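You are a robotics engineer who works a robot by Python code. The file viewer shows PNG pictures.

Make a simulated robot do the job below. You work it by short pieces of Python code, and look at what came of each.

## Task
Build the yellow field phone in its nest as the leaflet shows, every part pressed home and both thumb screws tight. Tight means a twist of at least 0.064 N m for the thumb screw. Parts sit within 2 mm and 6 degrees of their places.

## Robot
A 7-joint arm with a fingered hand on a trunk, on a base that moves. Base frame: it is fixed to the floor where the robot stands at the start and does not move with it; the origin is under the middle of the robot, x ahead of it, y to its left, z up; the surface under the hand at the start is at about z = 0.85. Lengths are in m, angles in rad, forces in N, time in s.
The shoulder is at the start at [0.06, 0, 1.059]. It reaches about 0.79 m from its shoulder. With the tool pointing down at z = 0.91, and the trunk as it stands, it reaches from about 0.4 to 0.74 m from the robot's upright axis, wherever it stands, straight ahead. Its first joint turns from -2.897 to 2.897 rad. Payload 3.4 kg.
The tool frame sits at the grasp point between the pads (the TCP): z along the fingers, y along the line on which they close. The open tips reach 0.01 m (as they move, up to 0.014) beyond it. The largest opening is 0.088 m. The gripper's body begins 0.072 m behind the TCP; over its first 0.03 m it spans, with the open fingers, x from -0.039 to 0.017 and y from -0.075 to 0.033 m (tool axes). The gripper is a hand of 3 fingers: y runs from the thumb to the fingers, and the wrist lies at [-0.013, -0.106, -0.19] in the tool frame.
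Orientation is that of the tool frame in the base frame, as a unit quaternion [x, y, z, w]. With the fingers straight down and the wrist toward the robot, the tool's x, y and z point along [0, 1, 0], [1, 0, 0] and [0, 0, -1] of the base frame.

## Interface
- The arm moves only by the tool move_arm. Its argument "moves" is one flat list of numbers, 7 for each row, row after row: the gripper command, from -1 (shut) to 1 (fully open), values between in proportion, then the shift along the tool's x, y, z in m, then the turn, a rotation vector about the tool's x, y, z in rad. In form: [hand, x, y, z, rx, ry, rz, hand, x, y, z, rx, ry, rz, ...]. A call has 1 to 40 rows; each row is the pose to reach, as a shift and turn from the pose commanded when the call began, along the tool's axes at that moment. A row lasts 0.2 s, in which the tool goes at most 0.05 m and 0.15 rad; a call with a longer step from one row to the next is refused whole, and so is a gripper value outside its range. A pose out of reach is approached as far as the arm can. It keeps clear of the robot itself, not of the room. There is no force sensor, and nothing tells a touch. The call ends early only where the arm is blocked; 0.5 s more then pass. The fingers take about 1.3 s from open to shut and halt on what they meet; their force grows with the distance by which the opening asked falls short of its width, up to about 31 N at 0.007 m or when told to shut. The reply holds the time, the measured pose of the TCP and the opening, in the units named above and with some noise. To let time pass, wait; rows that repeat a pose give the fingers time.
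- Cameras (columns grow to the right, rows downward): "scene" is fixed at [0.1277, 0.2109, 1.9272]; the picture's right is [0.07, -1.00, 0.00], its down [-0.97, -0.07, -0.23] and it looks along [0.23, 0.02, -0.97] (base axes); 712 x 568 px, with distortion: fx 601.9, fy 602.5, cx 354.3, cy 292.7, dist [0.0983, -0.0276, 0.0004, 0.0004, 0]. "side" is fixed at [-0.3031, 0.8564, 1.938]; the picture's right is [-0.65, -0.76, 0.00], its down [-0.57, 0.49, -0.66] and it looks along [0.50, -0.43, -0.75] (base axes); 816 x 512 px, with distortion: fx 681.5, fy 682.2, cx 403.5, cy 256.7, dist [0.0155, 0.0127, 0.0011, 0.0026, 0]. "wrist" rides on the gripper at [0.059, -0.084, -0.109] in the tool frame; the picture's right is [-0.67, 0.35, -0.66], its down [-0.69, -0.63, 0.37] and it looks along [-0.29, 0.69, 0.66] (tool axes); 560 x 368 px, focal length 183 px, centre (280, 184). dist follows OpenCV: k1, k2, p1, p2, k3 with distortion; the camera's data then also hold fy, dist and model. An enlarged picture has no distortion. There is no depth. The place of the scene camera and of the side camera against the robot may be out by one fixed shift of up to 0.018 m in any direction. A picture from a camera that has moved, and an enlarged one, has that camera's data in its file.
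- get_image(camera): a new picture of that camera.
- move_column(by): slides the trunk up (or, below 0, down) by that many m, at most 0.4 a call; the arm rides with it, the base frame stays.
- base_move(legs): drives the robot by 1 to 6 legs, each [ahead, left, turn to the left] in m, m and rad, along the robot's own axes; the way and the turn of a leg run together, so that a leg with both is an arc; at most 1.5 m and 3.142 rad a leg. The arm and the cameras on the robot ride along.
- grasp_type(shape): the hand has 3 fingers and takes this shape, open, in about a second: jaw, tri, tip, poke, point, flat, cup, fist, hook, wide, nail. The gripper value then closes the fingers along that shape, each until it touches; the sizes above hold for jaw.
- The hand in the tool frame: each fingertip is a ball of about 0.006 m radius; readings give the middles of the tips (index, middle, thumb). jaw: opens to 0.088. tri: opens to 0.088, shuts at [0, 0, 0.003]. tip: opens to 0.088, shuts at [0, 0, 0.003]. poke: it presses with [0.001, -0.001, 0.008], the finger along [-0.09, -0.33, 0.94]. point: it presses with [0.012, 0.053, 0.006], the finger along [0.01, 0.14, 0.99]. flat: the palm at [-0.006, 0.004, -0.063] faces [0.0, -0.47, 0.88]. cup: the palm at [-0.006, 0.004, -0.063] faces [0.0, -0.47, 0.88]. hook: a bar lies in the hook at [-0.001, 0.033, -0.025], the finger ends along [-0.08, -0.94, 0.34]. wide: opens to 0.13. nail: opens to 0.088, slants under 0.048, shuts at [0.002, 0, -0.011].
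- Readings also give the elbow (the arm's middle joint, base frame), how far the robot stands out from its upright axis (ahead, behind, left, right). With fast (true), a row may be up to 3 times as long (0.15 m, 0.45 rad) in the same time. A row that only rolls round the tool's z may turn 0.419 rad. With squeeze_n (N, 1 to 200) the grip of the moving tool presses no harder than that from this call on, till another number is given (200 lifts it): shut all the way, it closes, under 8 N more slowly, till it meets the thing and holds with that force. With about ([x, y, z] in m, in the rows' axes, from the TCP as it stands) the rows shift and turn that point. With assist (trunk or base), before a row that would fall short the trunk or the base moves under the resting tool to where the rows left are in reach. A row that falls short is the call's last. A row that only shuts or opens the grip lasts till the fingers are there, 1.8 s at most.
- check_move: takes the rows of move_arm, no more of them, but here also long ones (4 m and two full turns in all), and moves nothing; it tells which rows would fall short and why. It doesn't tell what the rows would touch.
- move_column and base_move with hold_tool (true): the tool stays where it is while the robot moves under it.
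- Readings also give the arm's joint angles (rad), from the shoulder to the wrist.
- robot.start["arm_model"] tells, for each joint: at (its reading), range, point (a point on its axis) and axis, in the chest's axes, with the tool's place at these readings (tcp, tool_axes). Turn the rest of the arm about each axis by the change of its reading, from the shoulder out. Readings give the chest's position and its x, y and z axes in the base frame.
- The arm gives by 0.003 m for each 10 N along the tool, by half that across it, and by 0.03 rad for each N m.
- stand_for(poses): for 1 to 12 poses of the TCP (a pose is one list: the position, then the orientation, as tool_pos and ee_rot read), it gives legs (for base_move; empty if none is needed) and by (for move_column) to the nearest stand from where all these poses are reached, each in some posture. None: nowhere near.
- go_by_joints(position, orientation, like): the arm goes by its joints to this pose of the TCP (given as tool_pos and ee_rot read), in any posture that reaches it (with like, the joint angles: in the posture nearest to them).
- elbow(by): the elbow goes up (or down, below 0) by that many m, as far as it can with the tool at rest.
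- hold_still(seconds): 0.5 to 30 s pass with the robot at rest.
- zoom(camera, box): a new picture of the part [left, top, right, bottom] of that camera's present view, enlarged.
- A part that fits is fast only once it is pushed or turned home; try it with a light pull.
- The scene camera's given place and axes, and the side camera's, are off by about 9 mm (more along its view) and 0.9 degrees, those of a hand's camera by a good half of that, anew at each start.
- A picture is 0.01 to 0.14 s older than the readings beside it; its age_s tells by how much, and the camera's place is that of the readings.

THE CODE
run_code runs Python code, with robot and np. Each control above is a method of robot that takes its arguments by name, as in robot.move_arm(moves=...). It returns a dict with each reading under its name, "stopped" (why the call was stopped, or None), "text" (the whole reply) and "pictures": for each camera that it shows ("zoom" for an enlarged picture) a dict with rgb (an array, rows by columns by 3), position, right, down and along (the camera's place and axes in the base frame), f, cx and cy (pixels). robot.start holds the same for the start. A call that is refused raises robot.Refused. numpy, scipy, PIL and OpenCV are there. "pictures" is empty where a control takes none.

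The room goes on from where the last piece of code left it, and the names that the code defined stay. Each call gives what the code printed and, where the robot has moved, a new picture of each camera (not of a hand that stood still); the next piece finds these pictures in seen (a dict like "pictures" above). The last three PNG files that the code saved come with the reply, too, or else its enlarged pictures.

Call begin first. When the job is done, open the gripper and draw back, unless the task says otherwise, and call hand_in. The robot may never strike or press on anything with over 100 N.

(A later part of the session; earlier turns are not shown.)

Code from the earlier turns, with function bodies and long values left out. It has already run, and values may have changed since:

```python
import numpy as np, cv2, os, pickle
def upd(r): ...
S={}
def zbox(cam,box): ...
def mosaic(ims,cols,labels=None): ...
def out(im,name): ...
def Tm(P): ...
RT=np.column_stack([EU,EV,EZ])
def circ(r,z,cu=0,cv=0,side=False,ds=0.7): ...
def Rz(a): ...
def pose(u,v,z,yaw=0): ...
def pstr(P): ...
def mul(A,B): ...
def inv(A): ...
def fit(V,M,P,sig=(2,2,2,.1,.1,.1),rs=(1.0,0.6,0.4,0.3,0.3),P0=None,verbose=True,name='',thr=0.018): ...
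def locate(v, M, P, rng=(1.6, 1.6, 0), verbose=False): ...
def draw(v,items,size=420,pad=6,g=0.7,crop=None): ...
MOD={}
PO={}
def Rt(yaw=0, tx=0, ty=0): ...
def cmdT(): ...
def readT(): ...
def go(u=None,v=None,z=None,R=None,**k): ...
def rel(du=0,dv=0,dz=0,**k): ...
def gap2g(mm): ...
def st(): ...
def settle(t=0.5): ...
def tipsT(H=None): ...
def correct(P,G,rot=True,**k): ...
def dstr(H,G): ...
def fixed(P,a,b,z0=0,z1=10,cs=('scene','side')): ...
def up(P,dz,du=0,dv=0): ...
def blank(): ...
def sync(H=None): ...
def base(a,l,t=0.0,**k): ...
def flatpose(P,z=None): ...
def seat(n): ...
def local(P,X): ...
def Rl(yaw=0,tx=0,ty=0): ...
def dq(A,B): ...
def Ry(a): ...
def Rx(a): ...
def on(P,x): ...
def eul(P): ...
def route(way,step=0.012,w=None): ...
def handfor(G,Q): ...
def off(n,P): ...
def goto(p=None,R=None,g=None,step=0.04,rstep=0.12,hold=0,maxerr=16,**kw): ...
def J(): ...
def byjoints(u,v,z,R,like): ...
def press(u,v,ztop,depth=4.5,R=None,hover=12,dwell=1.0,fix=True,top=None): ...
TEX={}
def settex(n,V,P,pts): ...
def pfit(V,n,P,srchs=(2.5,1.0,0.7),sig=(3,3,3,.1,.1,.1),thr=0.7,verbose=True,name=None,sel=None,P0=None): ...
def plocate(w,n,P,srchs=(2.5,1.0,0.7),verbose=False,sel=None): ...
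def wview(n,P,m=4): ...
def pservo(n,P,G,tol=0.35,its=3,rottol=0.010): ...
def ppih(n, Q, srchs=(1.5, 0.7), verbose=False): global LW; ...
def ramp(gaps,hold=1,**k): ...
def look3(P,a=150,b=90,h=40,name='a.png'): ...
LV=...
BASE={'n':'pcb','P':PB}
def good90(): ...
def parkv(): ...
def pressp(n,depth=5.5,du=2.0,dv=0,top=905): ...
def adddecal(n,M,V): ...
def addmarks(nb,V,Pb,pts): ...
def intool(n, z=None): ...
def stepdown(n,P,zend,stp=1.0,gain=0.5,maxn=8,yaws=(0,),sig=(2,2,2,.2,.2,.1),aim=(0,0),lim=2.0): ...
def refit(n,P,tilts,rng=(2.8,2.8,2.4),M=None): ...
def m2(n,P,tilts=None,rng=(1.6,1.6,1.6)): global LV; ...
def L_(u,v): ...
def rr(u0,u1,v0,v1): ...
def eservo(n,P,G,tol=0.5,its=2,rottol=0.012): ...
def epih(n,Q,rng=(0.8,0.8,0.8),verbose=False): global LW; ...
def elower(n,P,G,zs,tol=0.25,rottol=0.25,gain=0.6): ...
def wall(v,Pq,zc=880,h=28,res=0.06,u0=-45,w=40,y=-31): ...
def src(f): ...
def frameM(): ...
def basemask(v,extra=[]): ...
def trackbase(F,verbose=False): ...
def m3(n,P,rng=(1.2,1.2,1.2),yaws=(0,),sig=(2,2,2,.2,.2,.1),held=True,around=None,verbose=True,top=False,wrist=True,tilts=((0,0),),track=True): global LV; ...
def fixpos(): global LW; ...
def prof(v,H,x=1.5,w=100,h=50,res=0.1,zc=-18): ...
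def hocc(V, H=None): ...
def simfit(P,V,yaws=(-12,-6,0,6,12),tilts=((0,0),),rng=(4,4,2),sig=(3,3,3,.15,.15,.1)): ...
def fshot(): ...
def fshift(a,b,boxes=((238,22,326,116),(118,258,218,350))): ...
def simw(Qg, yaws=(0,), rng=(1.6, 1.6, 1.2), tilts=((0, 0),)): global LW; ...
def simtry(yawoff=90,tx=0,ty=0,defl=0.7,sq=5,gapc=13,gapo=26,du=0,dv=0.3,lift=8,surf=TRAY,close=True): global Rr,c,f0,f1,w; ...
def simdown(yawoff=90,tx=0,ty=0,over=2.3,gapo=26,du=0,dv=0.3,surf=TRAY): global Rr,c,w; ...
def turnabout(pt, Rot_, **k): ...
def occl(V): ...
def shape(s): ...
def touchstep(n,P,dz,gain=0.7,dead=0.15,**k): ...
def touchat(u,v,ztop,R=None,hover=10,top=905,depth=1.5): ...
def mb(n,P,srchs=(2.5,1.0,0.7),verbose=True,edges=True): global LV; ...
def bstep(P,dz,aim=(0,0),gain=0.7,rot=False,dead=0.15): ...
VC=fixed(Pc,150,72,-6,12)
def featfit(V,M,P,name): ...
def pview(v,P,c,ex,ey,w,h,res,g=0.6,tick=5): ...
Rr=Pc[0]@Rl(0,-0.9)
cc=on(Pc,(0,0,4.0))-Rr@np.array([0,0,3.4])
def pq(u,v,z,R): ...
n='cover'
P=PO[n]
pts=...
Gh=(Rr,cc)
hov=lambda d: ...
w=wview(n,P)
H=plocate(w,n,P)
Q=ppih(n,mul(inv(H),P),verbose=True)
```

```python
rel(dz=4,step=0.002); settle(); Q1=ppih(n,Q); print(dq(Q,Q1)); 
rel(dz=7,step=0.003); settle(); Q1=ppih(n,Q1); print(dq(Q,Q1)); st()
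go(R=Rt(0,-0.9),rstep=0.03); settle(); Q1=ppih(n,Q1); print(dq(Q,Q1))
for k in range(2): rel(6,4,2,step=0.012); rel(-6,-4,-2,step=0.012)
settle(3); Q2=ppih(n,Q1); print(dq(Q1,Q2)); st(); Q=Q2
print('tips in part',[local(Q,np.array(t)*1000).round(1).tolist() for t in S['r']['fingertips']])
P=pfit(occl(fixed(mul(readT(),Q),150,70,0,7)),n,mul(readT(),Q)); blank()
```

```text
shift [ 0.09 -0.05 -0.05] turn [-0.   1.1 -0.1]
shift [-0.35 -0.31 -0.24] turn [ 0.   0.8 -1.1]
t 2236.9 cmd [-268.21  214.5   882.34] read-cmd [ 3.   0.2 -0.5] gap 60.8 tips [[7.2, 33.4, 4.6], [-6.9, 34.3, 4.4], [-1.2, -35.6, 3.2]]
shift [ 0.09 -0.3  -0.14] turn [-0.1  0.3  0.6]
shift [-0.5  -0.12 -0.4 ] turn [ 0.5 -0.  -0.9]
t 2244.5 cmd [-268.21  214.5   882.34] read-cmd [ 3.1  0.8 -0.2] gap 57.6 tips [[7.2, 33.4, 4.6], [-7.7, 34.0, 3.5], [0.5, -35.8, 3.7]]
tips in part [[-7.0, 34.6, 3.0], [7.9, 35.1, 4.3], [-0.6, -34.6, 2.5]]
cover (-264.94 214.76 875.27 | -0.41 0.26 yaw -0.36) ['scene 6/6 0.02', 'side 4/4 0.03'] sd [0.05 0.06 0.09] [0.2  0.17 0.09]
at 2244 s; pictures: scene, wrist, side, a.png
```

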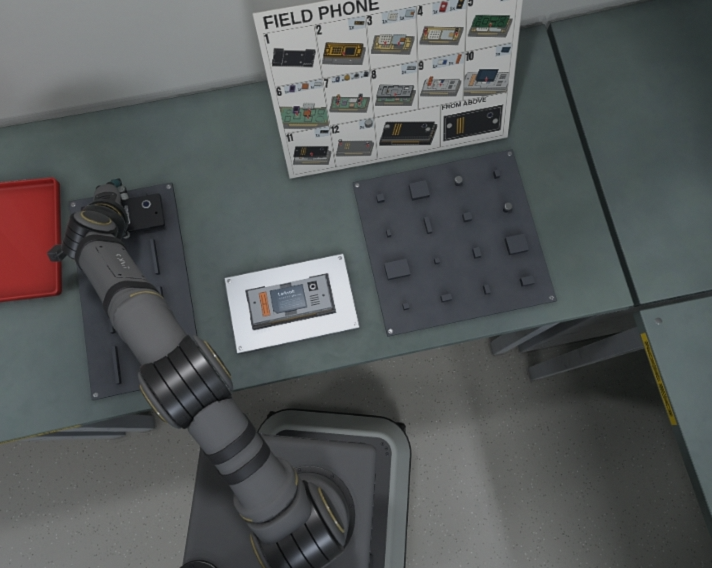

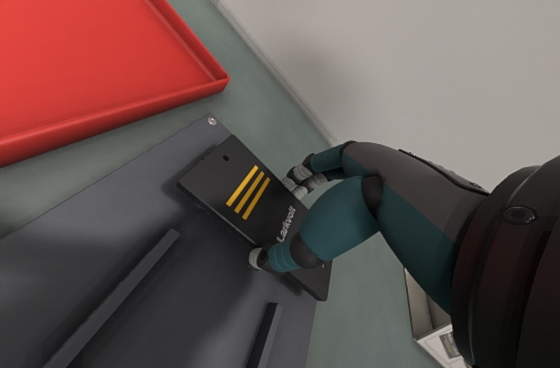

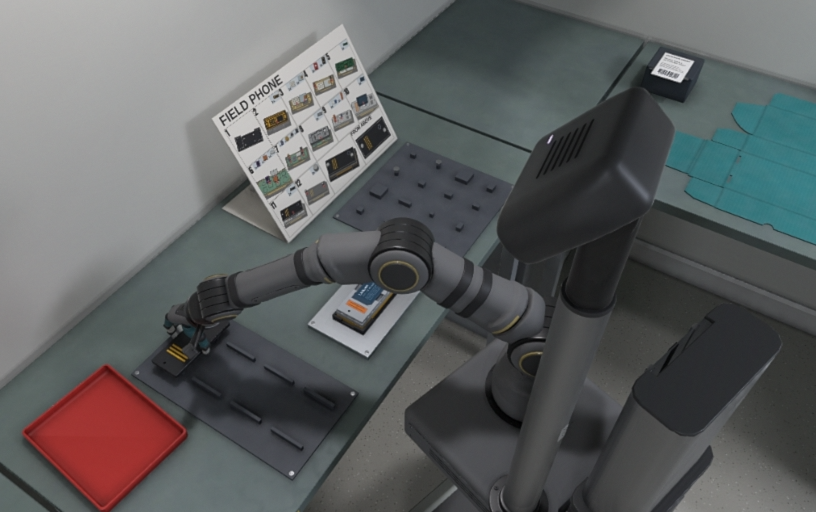

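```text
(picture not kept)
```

```python
R=S['cR']
route([((-150,175,882),R),((-40,120,884),R)],step=0.012,w=54); Q1=ppih(n,Q); print(dq(Q,Q1)); st(); J(); Q=Q1
print('tips in part',[local(Q,np.array(t)*1000).round(1).tolist() for t in S['r']['fingertips']])
r=upd(robot.base_move(legs=[[-0.02,-0.14,0]],hold_tool=True)); print(r['text'][:200]); settle(); print(S['r']['robot x, y, heading']); st(); J()
Q1=ppih(n,Q); print(dq(Q,Q1)); Q=Q1; blank()
```

```text
shift [ 0.3  -0.03 -0.1 ] turn [ 0.  -0.5 -0.1]
t 2250.6 cmd [-40. 120. 884.] read-cmd [ 3.1 -0.3  1.1] gap 57.6 tips [[7.2, 33.4, 4.6], [-7.6, 33.5, 3.4], [0.5, -35.8, 3.7]]
joints [-0.087, 0.405, 0.202, 2.019, -0.764, 0.084, 0.707]
tips in part [[-6.6, 34.6, 3.0], [8.2, 34.6, 4.2], [-0.4, -34.6, 2.4]]
time_s: 2253.9
tool_pos: [0.4637, 0.4147, 0.8829]
ee_rot: [0.603, 0.798, 0.007, 0.006]
finger_gap: 0.0581
shape: tri
fingertips: [[0.0072, 0.0334, 0.0046], [-0.0078, 0.0342, 0.0033], [0.0005, -0.0358,
[-0.0729, 0.1433, -0.004]
t 2254.4 cmd [-40. 120. 884.] read-cmd [ 2.8 -1.3 -1.6] gap 58.1 tips [[7.2, 33.4, 4.6], [-7.8, 34.2, 3.3], [0.5, -35.8, 3.7]]
joints [-0.501, 0.628, 0.087, 1.648, -0.791, 0.307, 0.965]
shift [-0.13  0.06  0.04] turn [-0.2 -0.7  0.2]
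at 2254 s; pictures: scene, wrist, side, a.png
```

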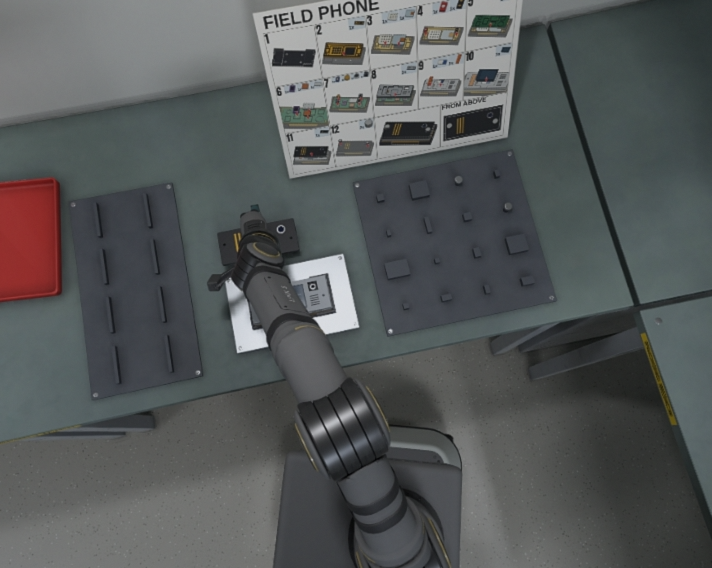

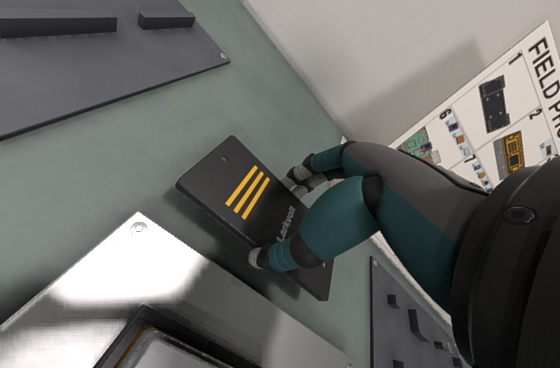

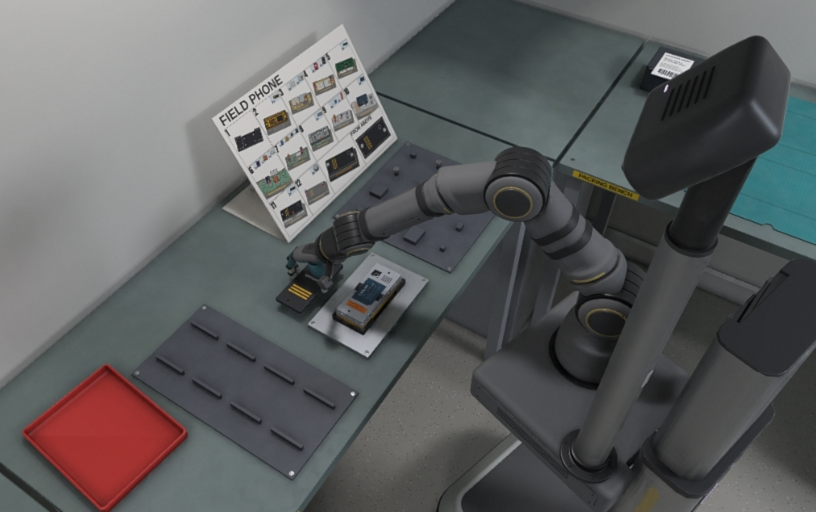

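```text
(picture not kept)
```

```python
F=occl(fixed(BASE['P'],150,70,0,14))
for v in F: basemask(v)
trackbase(F,True); FPRE=F; PPRE=BASE['P']
P=pfit(occl(fixed(mul(readT(),Q),150,70,0,7)),n,mul(readT(),Q)); Qc=mul(inv(cmdT()),P)
G=up(seat(n),14); p2,R2=handfor(G,Qc); print(p2)
route([((-20,108,p2[2]),R2),(tuple(p2),R2)],step=0.012,w=54); J(); st()
def mc(P,srchs=(2.0,0.8),pics=True):
    global LV
    F=occl(fixed(P,160,80,-12,7)); LV=F+[wview('cover',P,m=14)]
    Q=pfit(F,'cover',P,srchs,verbose=False); k=TEX['cover']['n']; Qe=fit(F,MOD['cover'],Q,sig=(.5,.5,.5,.01,.01,.01),rs=(0.5,0.35,0.3),verbose=False)
    print('cover',k,pstr(off('cover',Q)),'edges',pstr(off('cover',Qe))); return Qe
P=mc(G,srchs=(3.5,1.5,0.7)); Q1=ppih(n,Q); print(dq(Q,Q1)); Q=Q1
out(mosaic([draw(v,[(MOD[n][::3],P)],size=700,pad=8) for v in LV[:2]],2),'a.png')
```

```text
base (-0.62 -0.16 878.26 | -0.00 -0.01 yaw 0.12) ['scene 189/487 0.12', 'side 330/484 0.09'] sd [0.03 0.03 0.02]
cover (-36.44 117.45 876.57 | -0.22 -0.93 yaw -0.54) ['scene 5/5 0.04', 'side 10/10 0.02'] sd [0.03 0.05 0.08] [0.16 0.11 0.06]
[ -4.0911   2.3189 908.6476]
joints [-0.691, 0.195, -0.147, 2.22, -1.007, 0.145, 1.225]
t 2258.5 cmd [ -4.09   2.32 908.65] read-cmd [ 1.9 -0.4 -1.7] gap 58.1 tips [[7.2, 33.4, 4.6], [-7.8, 34.2, 3.3], [0.5, -35.8, 3.7]]
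cover 16 (-1.28 0.55 13.87 | -0.04 -0.24 yaw 0.12) edges (-1.25 0.58 13.94 | -0.06 -0.36 yaw 0.13)
shift [-0.03  0.09  0.03] turn [ 0.  -0.1  0. ]
at 2259 s; pictures: scene, wrist, side, a.png
```

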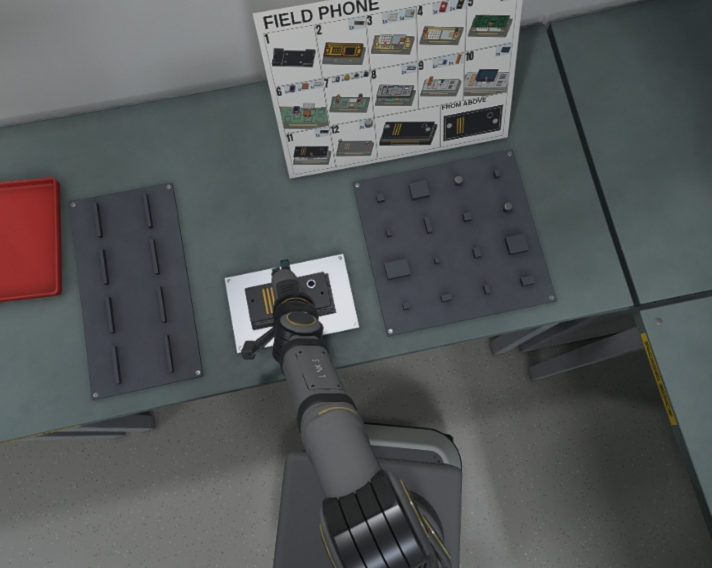

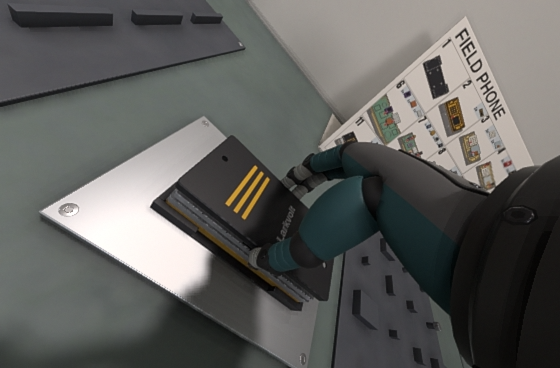

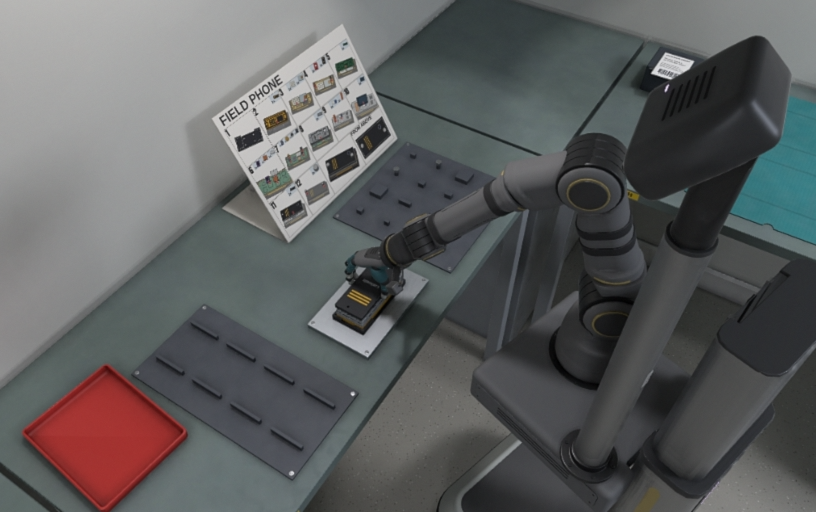

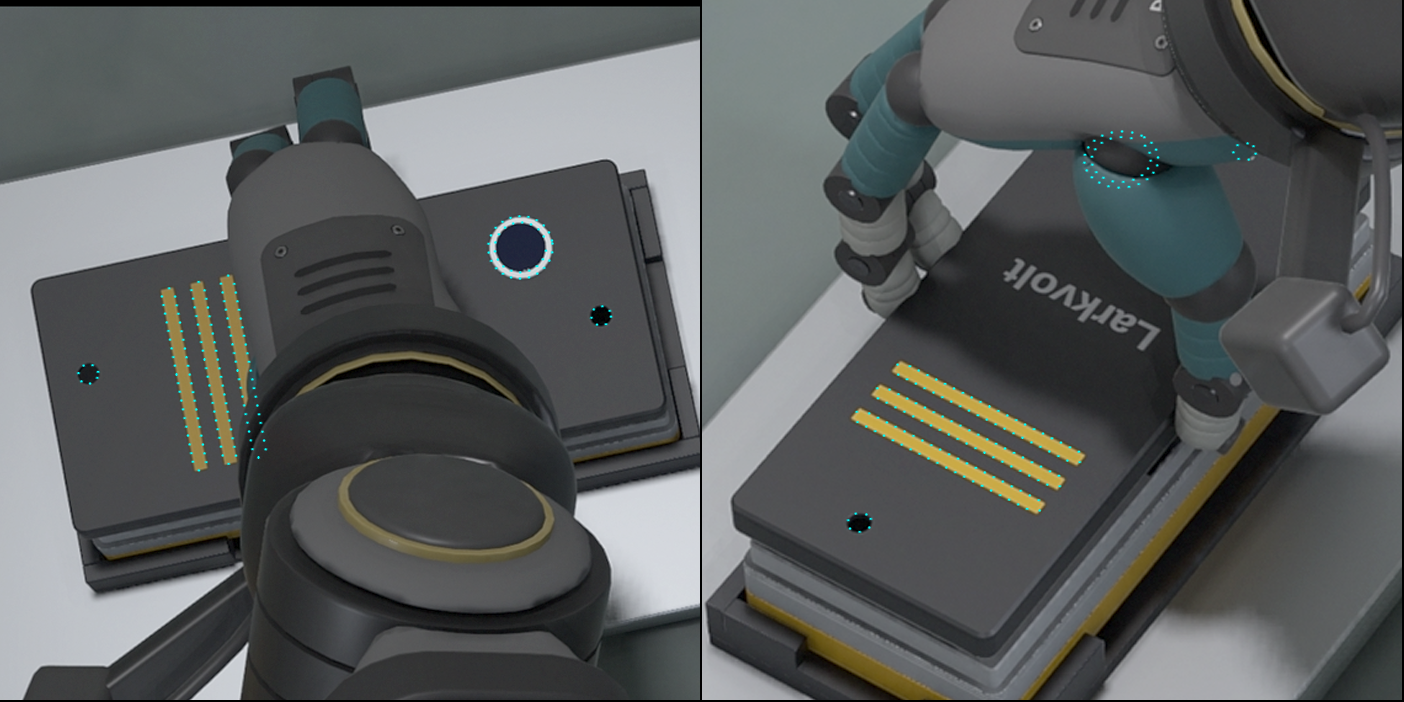

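```python
upd(robot.move_column(by=-0.07,hold_tool=True)); settle(); st(); J()
P=mc(P,srchs=(3.0,1.2,0.7))
def cstep(P,dz,aim=(0,0),gain=0.6,rot=True,dead=0.15):
    E=off('cover',P); e=E[1][:2]-aim; d=-e*np.where(abs(e)>1,0.85,gain)*(abs(e)>dead); P0=up(P,dz,*d)
    if rot:
        a=eul(E)*(abs(eul(E))>[0.8,0.35,0.15]); P0=(Rz(np.radians(-a[2]*0.7))@Ry(-a[1]*0.6)@Rx(-a[0]*0.6)@P0[0],P0[1])
    correct(P,P0,step=0.001); P=mc(up(P0,-dz*0.2)); print('   read-cmd',(Tm(S['p'])-Tm(S['cp'])).round(1),'gap %.1f'%(S['r']['finger_gap']*1000)); return P
P=cstep(P,9.5-off(n,P)[1][2])
for k in range(5):
    z=off(n,P)[1][2]
    if z<6.5: break
    P=cstep(P,-min(1.1,z-6.0))
blank()
```

```text
t 2260.7 cmd [ -4.09   2.32 908.65] read-cmd [ 3.6  0.5 -0.3] gap 58.0 tips [[7.2, 33.4, 4.6], [-7.8, 34.2, 3.3], [-1.2, -36.3, 2.6]]
joints [-0.513, 0.028, 0.035, 2.152, -0.454, 0.34, 0.639]
cover 16 (-0.67 0.59 14.30 | 0.11 -0.26 yaw 0.22) edges (-0.62 0.61 14.40 | 0.14 -0.50 yaw 0.26)
cover 17 (-0.92 -0.22 9.01 | -0.04 1.63 yaw -0.07) edges (-0.92 -0.20 9.00 | -0.06 1.68 yaw -0.04)
   read-cmd [ 2.8 -0.7 -0.1] gap 58.4
cover 17 (0.01 -0.49 8.41 | -0.29 0.50 yaw -0.09) edges (0.07 -0.50 8.50 | -0.35 0.27 yaw -0.11)
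   read-cmd [ 3.4 -1.4 -0. ] gap 58.4
cover 16 (-0.46 -0.01 7.00 | -0.27 0.52 yaw -0.08) edges (-0.40 -0.04 7.06 | -0.36 0.34 yaw -0.12)
   read-cmd [ 1.  -1.4 -0.7] gap 58.4
cover 16 (-0.32 -0.42 6.66 | -0.27 0.52 yaw -0.08) edges (-0.27 -0.47 6.70 | -0.38 0.39 yaw -0.12)
   read-cmd [ 2.7 -0.8  0.4] gap 58.4
cover 16 (0.04 0.13 5.23 | -0.32 0.52 yaw -0.10) edges (0.09 0.11 5.25 | -0.38 0.39 yaw -0.09)
   read-cmd [ 3.3 -1.4 -0.5] gap 58.4
at 2267 s; pictures: scene, wrist, side, a.png
```

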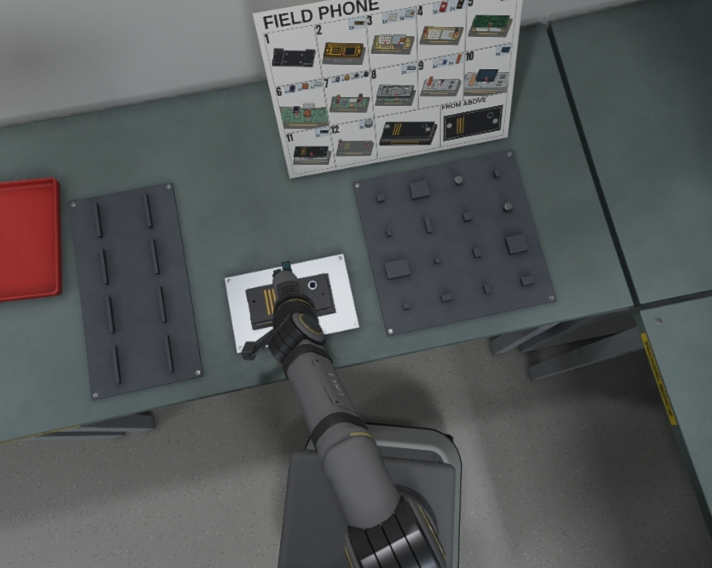

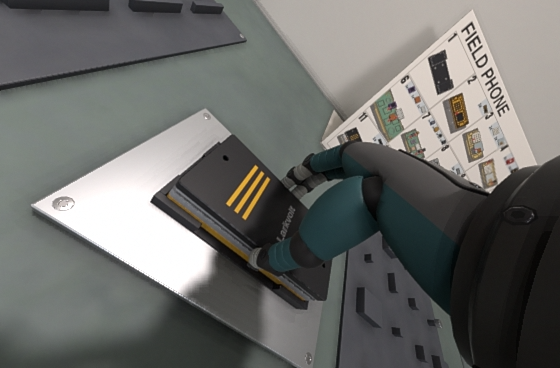

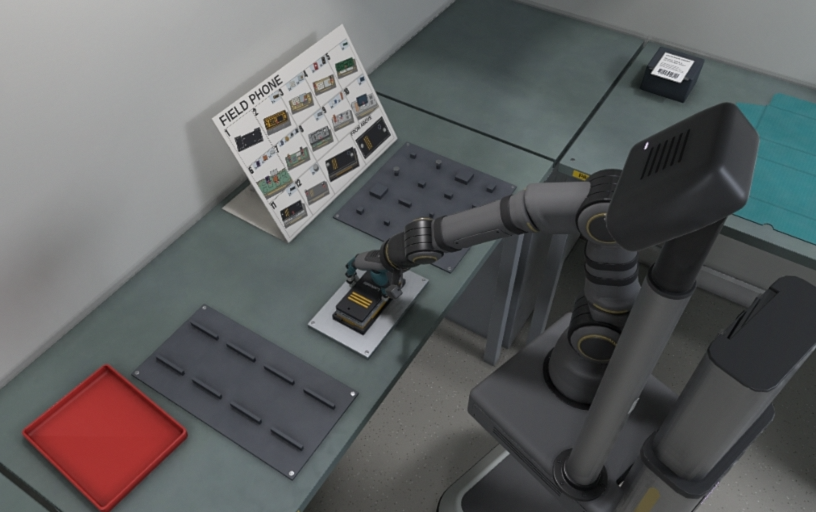

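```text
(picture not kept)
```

```python
for k in range(6):
    z0=off(n,P)[1][2]
    if z0<0.5: break
    P=cstep(P,-1.0,rot=False,gain=0.4,dead=0.25)
    if Tm(S['p'])[2]-Tm(S['cp'])[2]>1.7: break
Q1=ppih(n,Q); print(dq(Q,Q1)); 
out(mosaic([draw(v,[(MOD[n][::9],P)],size=700,pad=8) for v in LV[1:]],2),'a.png')
```

```text
cover 16 (0.05 0.16 5.23 | -0.30 0.51 yaw -0.10) edges (0.09 0.13 5.23 | -0.34 0.46 yaw -0.09)
   read-cmd [ 3.3 -1.4  0.5] gap 58.4
cover 15 (-0.12 0.05 3.86 | -0.33 0.60 yaw -0.10) edges (-0.10 0.08 3.86 | -0.36 0.58 yaw -0.09)
   read-cmd [ 3.1 -1.5 -0.4] gap 58.4
cover 15 (-0.11 0.58 2.38 | -0.30 0.70 yaw -0.41) edges (-0.06 0.59 2.57 | -0.33 0.37 yaw -0.41)
   read-cmd [ 2.8 -0.9 -1.3] gap 58.6
cover 14 (-0.57 0.25 0.71 | -0.21 0.07 yaw -0.32) edges (-0.56 0.34 0.64 | -0.24 0.13 yaw -0.27)
   read-cmd [ 1.  -1.3 -1.4] gap 58.7
cover 14 (-0.59 0.16 0.63 | -0.06 0.06 yaw -0.32) edges (-0.55 0.20 0.55 | -0.09 0.09 yaw -0.29)
   read-cmd [ 0.9 -1.5 -0.5] gap 58.7
cover 14 (-0.49 0.35 0.60 | -0.08 0.06 yaw -0.35) edges (-0.45 0.39 0.53 | -0.09 0.09 yaw -0.31)
   read-cmd [ 3.   1.  -0.1] gap 58.7
shift [ 0.3  -0.01 -0.44] turn [ 0.   1.1 -0. ]
at 2274 s; pictures: scene, wrist, side, a.png
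```

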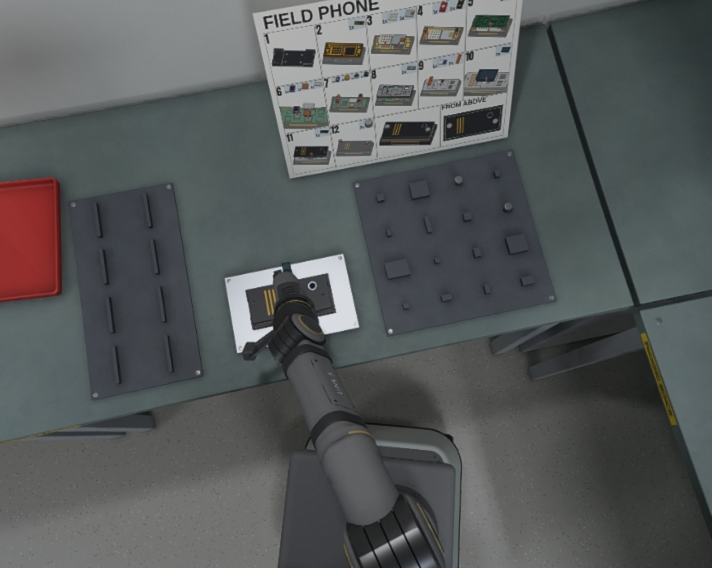

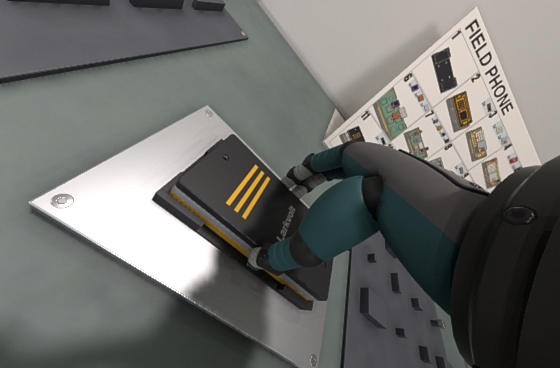

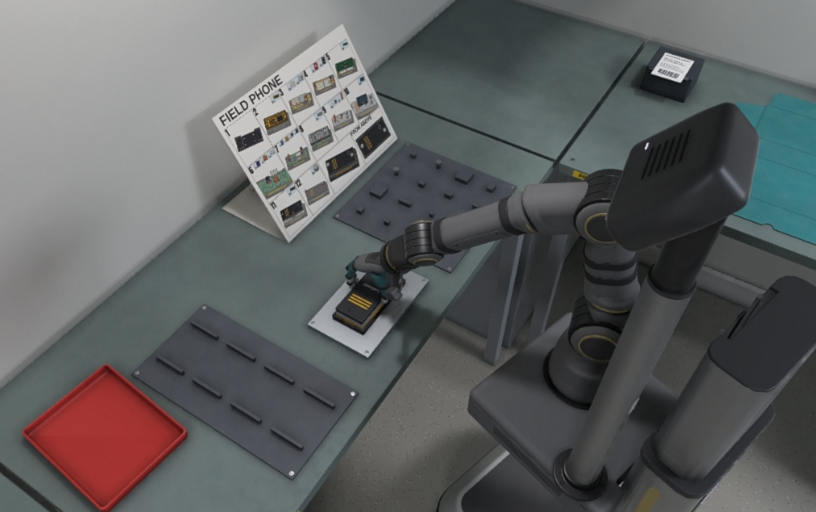

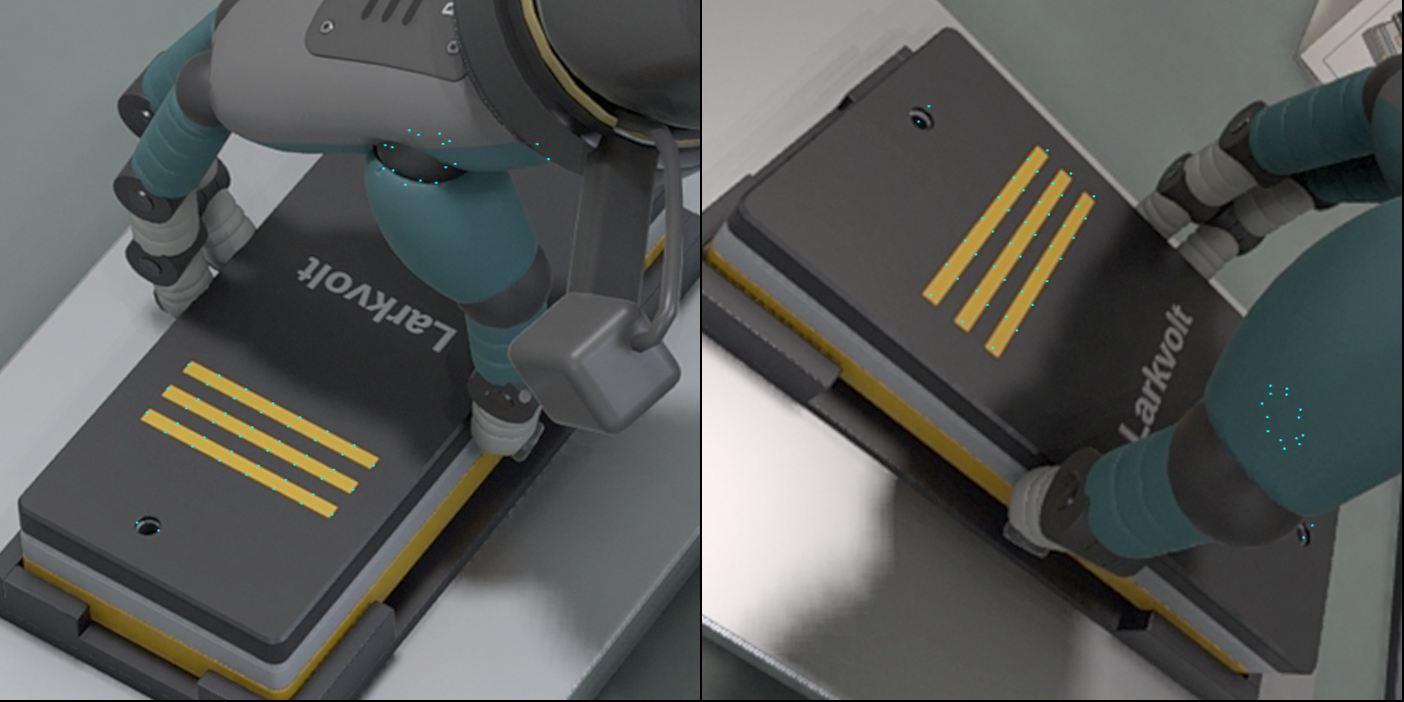

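```python
ramp([62,67,74],hold=2); rel(dz=25,step=0.005); go(z=985,R=Rt(0),step=0.02); settle()
upd(robot.move_column(by=0.07,hold_tool=True)); settle(); st()
go(-60,10,990,step=0.03)
bx,by_,bh=S['r']['robot x, y, heading']; base(0.04-bx,0.0-by_,-bh); st(); J(); print(S['r']['chest position'],S['r']['trunk travel left (down, up)'])
goto(g=1,hold=2,squeeze_n=30); shape('poke'); settle(1); st()
byjoints(20,-10,1000,Rt(90),(0.28,0.94,1.27,1.665,-0.4,0.82,-0.95)); parkv(); J()
P=mc(P); Pbefore=P
FW0=LV
out(np.vstack([wall(LV[1],flatpose(P),zc=884,h=28,u0=-48,w=50),wall(LV[0],flatpose(P),zc=884,h=28,u0=48,w=50)]),'a.png')
```

```text
t 2282.4 cmd [ -2.43   2.29 985.  ] read-cmd [ 3.7 -1.2 -2.7] gap 74.3 tips [[7.9, 43.1, 3.9], [-6.6, 42.9, 2.7], [0.2, -44.1, 3.5]]
base [0.0454, -0.0032, -0.0]
t 2285.7 cmd [112.87  79.36 987.3 ] read-cmd [0. 0. 0.] gap 74.3 tips [[7.9, 43.1, 3.9], [-6.6, 42.9, 2.7], [0.2, -44.1, 3.5]]
joints [-0.63, 0.115, 0.079, 2.005, -0.588, 0.489, 0.876]
[0.0454, -0.0013, 1.0552] [-0.528, 0.062]
t 2293.9 cmd [112.87  79.36 987.3 ] read-cmd [-0.1 -0.1  0. ] gap 0.0 tips [[2.1, 0.8, 3.3], [-7.7, -2.8, -40.5], [5.1, -2.4, -34.2]]
joints [0.478, 0.735, 1.499, 1.866, -0.264, 0.822, -0.878]
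t 2297.4 cmd [  20.  -10. 1000.] read-cmd [ 0.3  0.1 -1.3] gap 0.0 tips [[2.1, 0.8, 3.3], [-7.7, -2.8, -40.5], [5.1, -2.4, -34.2]]
joints [0.243, 0.96, 1.21, 1.674, -0.387, 0.764, -0.99]
cover 22 (-0.39 0.16 0.58 | -0.05 0.05 yaw -0.32) edges (-0.37 0.21 0.61 | -0.10 -0.02 yaw -0.32)
at 2300 s; pictures: scene, wrist, side, a.png
```

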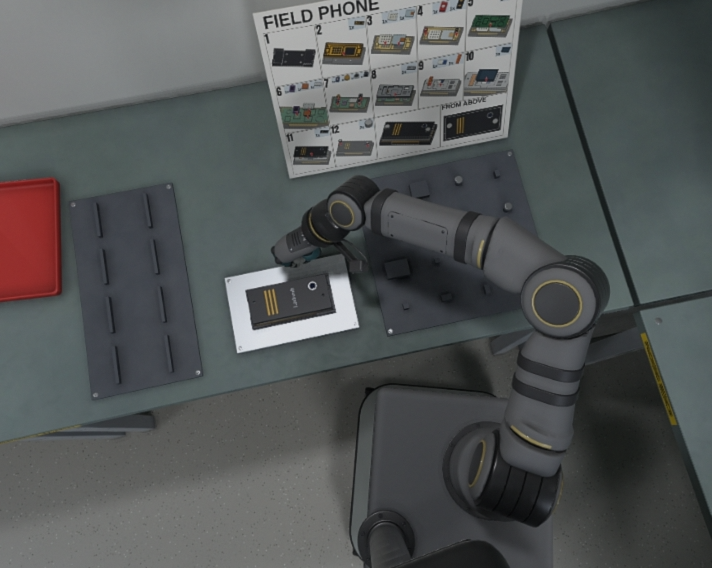

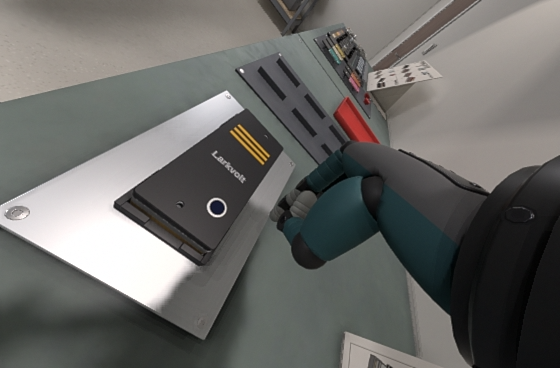

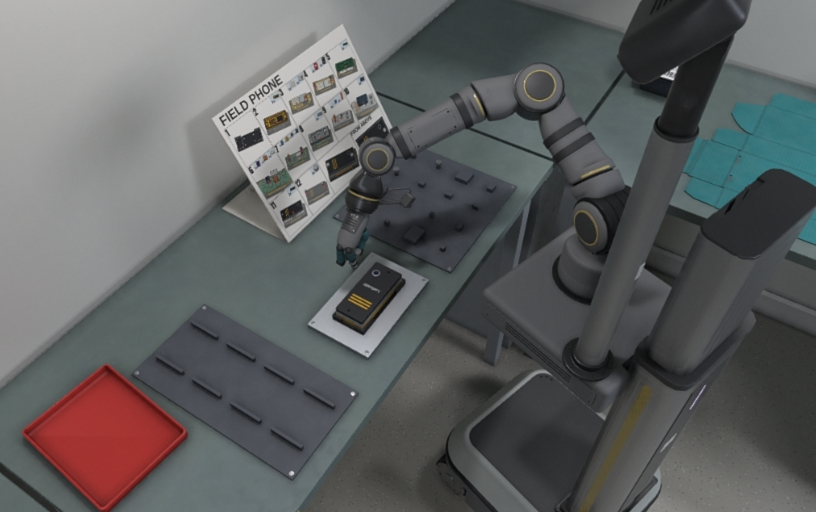

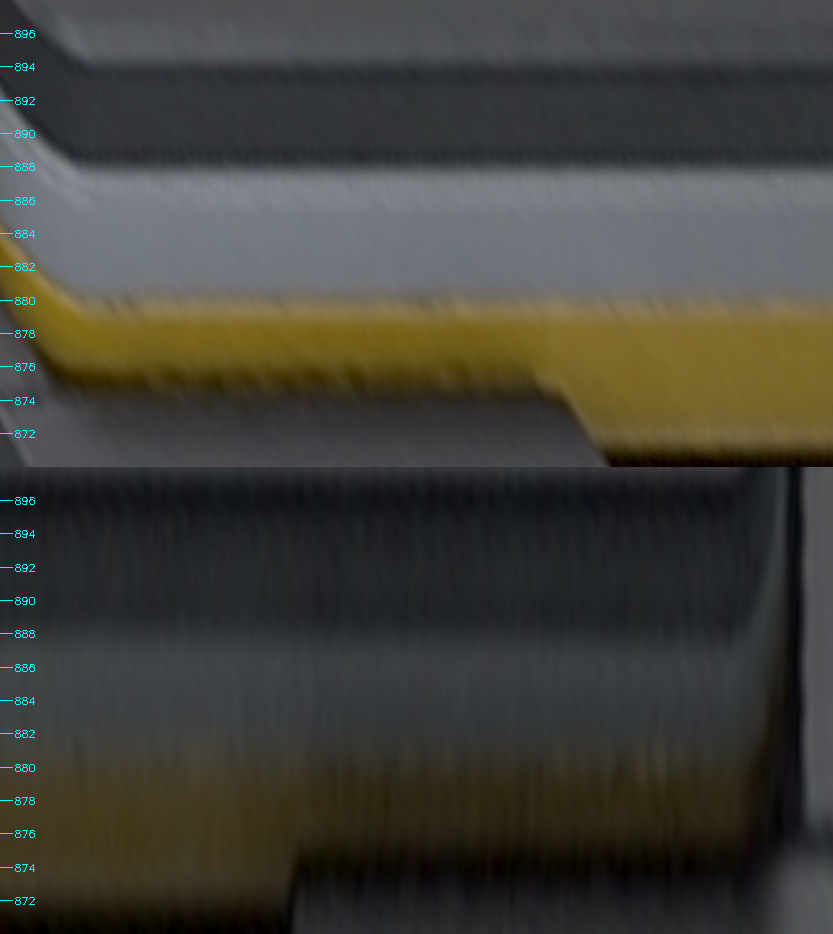

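```python
PF=BASE['P']; PC=flatpose(P); CB={'P':PC}
def fixpos():
    global LW
    LW=wview('cover',CB['P'],m=-6); H=plocate(LW,'cover',CB['P'])
    if TEX['cover']['n']<4: H=locate(LW,MOD['cover'],CB['P'],rng=(2,2,1.6))
    LW.H=H; return H
def trackcover(verbose=True,flat=True):
    global LV
    LV=occl(fixed(CB['P'],150,70,0,10)); Pq=pfit(LV,'cover',CB['P'],(1.5,0.7),verbose=verbose)
    if TEX['cover']['n']>=6: CB['P']=flatpose(Pq) if flat else Pq
    return Pq
for du in (0,-47,50):
    c=on(CB['P'],(du,-3,7.0)); press(c[0],c[1],c[2],depth=6.0,top=910)
parkv(); P=mc(P); trackcover(); blank()
```

```text
corr [ 0.1  0.3 -0.7]
  press give 4.1 ball [ -2.2  -2.7 900.5] tip [ -1.6  -3.  900.5]
  corr [-0.2 -0.  -1. ]
  press give 6.8 ball [-48.   -3.8 900.7] tip [-47.2  -3.7 901.2]
  corr [-0.5 -0.3  0.4]
  press give 7.4 ball [ 48.9  -3.7 902. ] tip [ 51.   -3.6 902.3]
cover 22 (-0.23 0.40 0.69 | -0.06 0.05 yaw -0.34) edges (-0.21 0.41 0.72 | -0.10 -0.03 yaw -0.33)
cover (-0.84 0.18 887.88 | -0.08 0.05 yaw -0.22) ['scene 11/11 0.02', 'side 11/11 0.01'] sd [0.02 0.03 0.05] [0.14 0.1  0.04]
at 2331 s; pictures: scene, wrist, side, a.png
```

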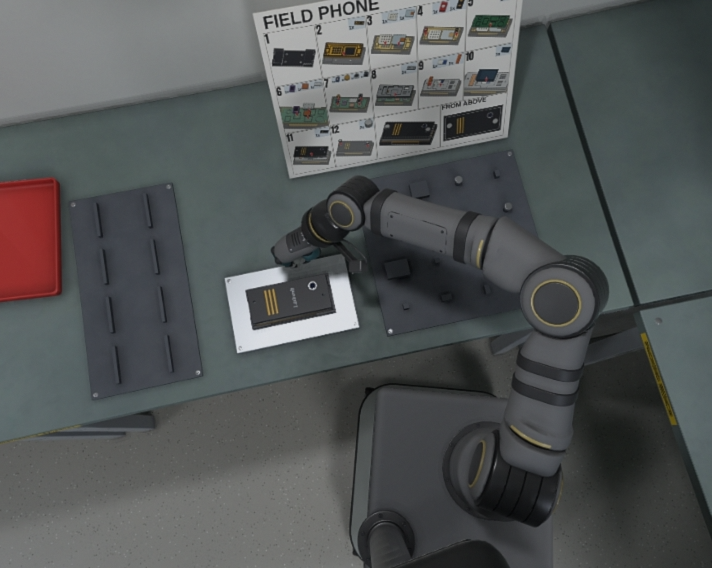

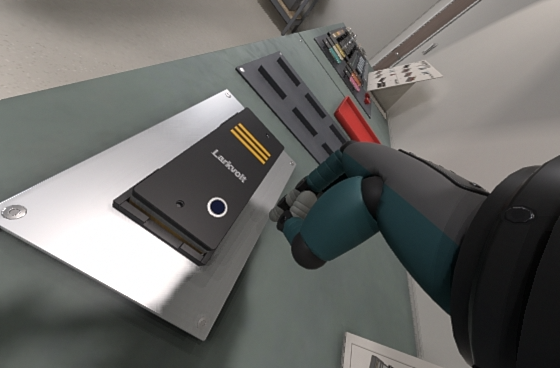

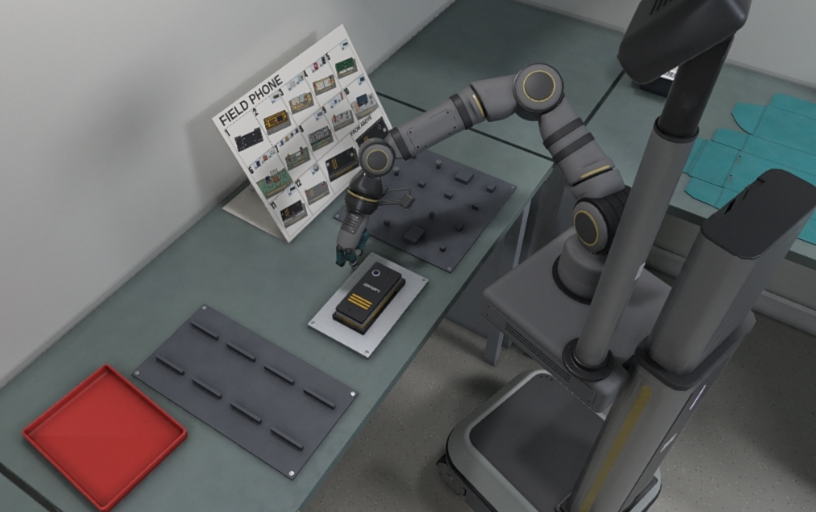

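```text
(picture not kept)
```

```python
go(z=985,step=0.02); goto(g=1,hold=1,squeeze_n=30); shape('jaw'); shape('tri'); settle(); st()
byjoints(0,0,990,Rt(0),(-1.3,0.3,-0.3,2.0,-0.5,0.5,1.0))
ramp([80],hold=3); n='cover'; P=CB['P']
Rr=P[0]@Rl(0,-0.9); cc=on(P,(0,0,5.3))-Rr@np.array([0,0,3.4]); hov=lambda d:(Rr,cc-Rr[:,2]*d)
go(cc[0],cc[1],cc[2]+22,RT@Rr,step=0.02); settle(); w=pservo(n,P,hov(22),tol=0.8,its=2)
correct(w.H,hov(1),step=0.004); w=pservo(n,P,(Rr,cc),tol=0.45,its=3)
ramp([72,67],hold=3,squeeze_n=10); goto(g=gap2g(54),hold=4,squeeze_n=10); settle(); st()
Q=ppih(n,mul(inv(w.H),P)); print('tips in part',[local(Q,np.array(t)*1000).round(1).tolist() for t in S['r']['fingertips']])
P0=mc(P); W0=wall(LV[1],flatpose(P0),zc=884,h=28,u0=-48,w=40)
rel(dz=3.0,step=0.001); settle(); st(); P1=mc(up(P0,2),srchs=(2.5,0.8)); W1=wall(LV[1],flatpose(P1),zc=884,h=28,u0=-48,w=40)
out(np.hstack([W0,W1]),'a.png')
```

```text
t 2335.0 cmd [ 25.  55. 985.] read-cmd [-0.6  2.   0.9] gap 86.4 tips [[6.8, 47.1, 3.1], [-7.7, 49.8, 2.7], [-0.3, -50.9, 0.9]]
joints [-1.389, 0.11, -0.3, 2.004, -0.696, 0.679, 1.276]
t 2338.5 cmd [  0.   0. 990.] read-cmd [-0.2 -0.9 -0.6] gap 86.4 tips [[6.8, 47.1, 3.1], [-7.0, 50.1, 2.6], [-0.3, -50.9, 0.9]]
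servo 0 d=[-0.05 -0.46  0.27] rot(mrad)=[ 2.2 -3.5 -0.8] 10
servo 3 d=[0.43 0.2  0.32] rot(mrad)=[ 2.  -3.1 -1. ] 10
t 2352.2 cmd [ -0.91   0.47 896.76] read-cmd [-0.2  0.3 -0.1] gap 57.7 tips [[6.7, 33.6, 3.1], [-7.2, 33.6, 2.7], [-0.2, -35.7, 3.0]]
tips in part [[-6.1, 34.3, 6.2], [7.8, 34.2, 6.7], [0.5, -35.1, 5.2]]
cover 14 (-0.30 0.10 0.73 | -0.06 0.06 yaw -0.19) edges (-0.28 0.15 0.60 | -0.03 0.19 yaw -0.14)
t 2353.7 cmd [ -0.91   0.47 899.76] read-cmd [-0.2 -0.7 -0.6] gap 57.3 tips [[6.7, 33.6, 3.1], [-7.2, 33.6, 2.7], [-0.2, -35.7, 3.0]]
cover 13 (-0.57 -0.08 2.96 | 0.26 -0.74 yaw -0.10) edges (-0.57 -0.05 2.95 | 0.22 -0.74 yaw -0.09)
at 2354 s; pictures: scene, wrist, side, a.png
```

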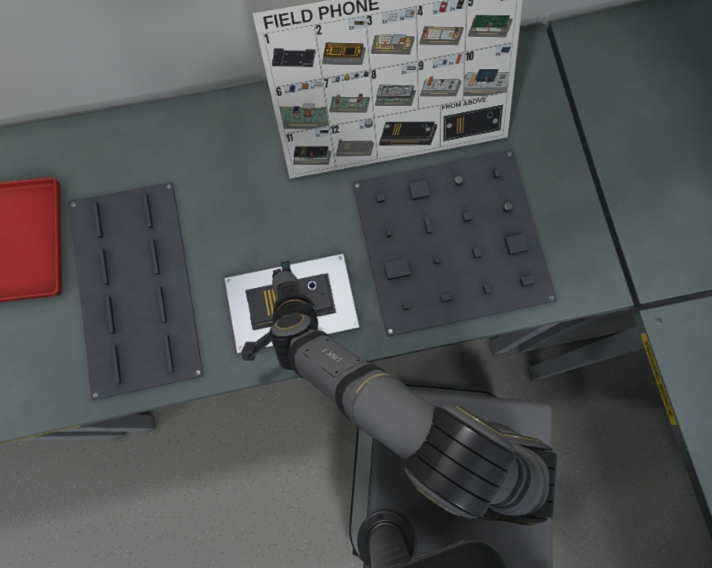

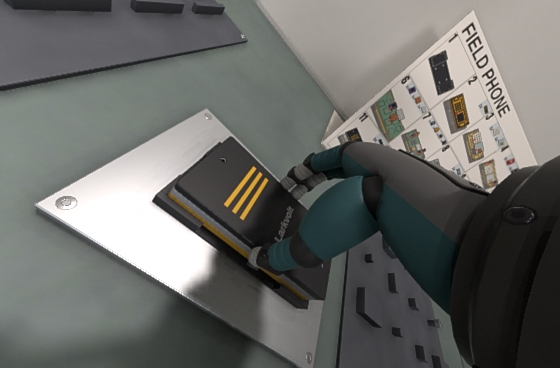

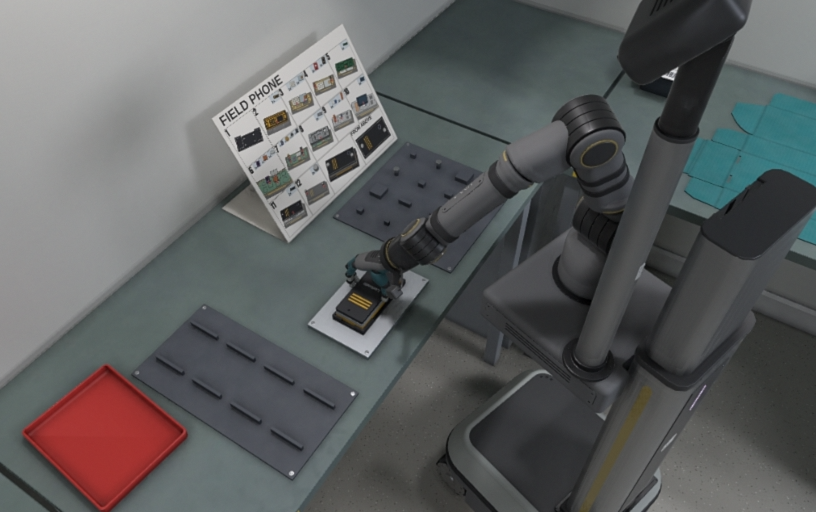

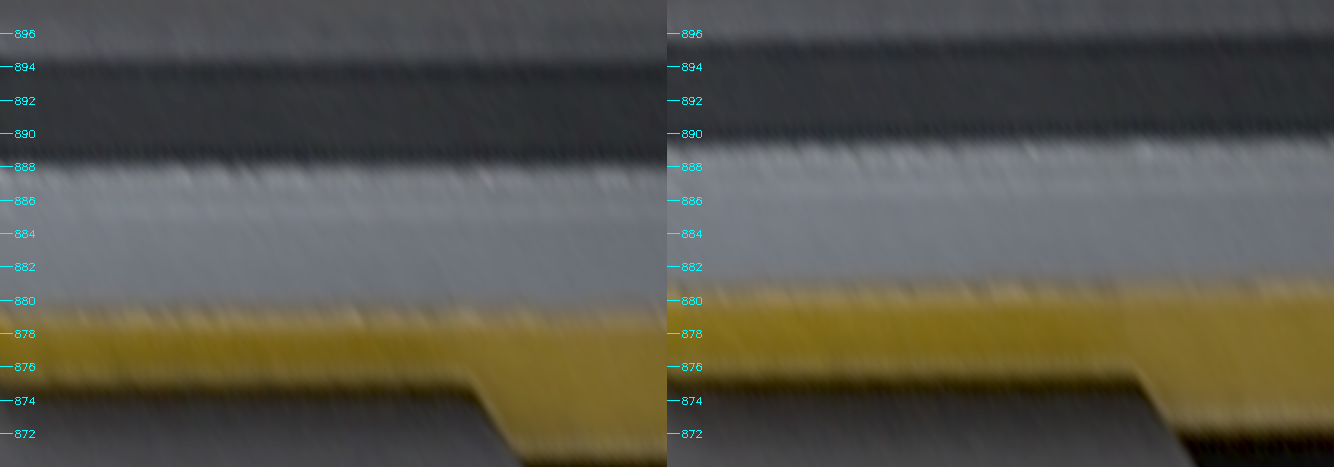

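```python
rel(dz=-4.0,step=0.001); settle(); P=mc(P0); ramp([62,67,74],hold=2); rel(dz=25,step=0.005); go(z=985,R=Rt(0),step=0.02)
byjoints(20,-10,1000,Rt(90),(0.28,0.94,1.27,1.665,-0.4,0.82,-0.95)); 
go(-40,60,960,step=0.03); settle(); trackcover()
ims=[]
SCR=[(346.0,160.5),(420.2,90.7)]
SV=[]
for u_,v_ in SCR:
    Pq=pose(u_,v_,854.2); V=fixed(Pq,24,24,0,22); SV.append(V)
    ims+=[draw(v,[(np.array(circ(6.6,20.3)),Pq)],size=420,pad=5,crop=[on(Pq,(i*8,j*8,z)) for i in(-1,1) for j in (-1,1) for z in (0,21)]) for v in V]
out(mosaic(ims,2),'a.png')
b=zbox('scene',[325,128,385,176]); out(b.rgb,'b.png')
```

```text
cover 13 (-0.41 -0.03 0.70 | 0.00 0.06 yaw -0.06) edges (-0.37 -0.06 0.79 | -0.07 -0.16 yaw -0.09)
joints [0.478, 0.73, 1.501, 1.864, -0.264, 0.824, -0.874]
t 2364.6 cmd [  20.  -10. 1000.] read-cmd [-1.2  0.   0.5] gap 73.8 tips [[7.1, 43.0, 3.3], [-6.7, 42.5, 3.0], [0.7, -44.2, 2.6]]
cover (-1.00 -0.24 887.88 | -0.08 0.05 yaw 0.05) ['scene 11/11 0.02', 'side 11/11 0.01'] sd [0.03 0.03 0.05] [0.15 0.1  0.04]
at 2366 s; pictures: scene, wrist, side, a.png, b.png
```

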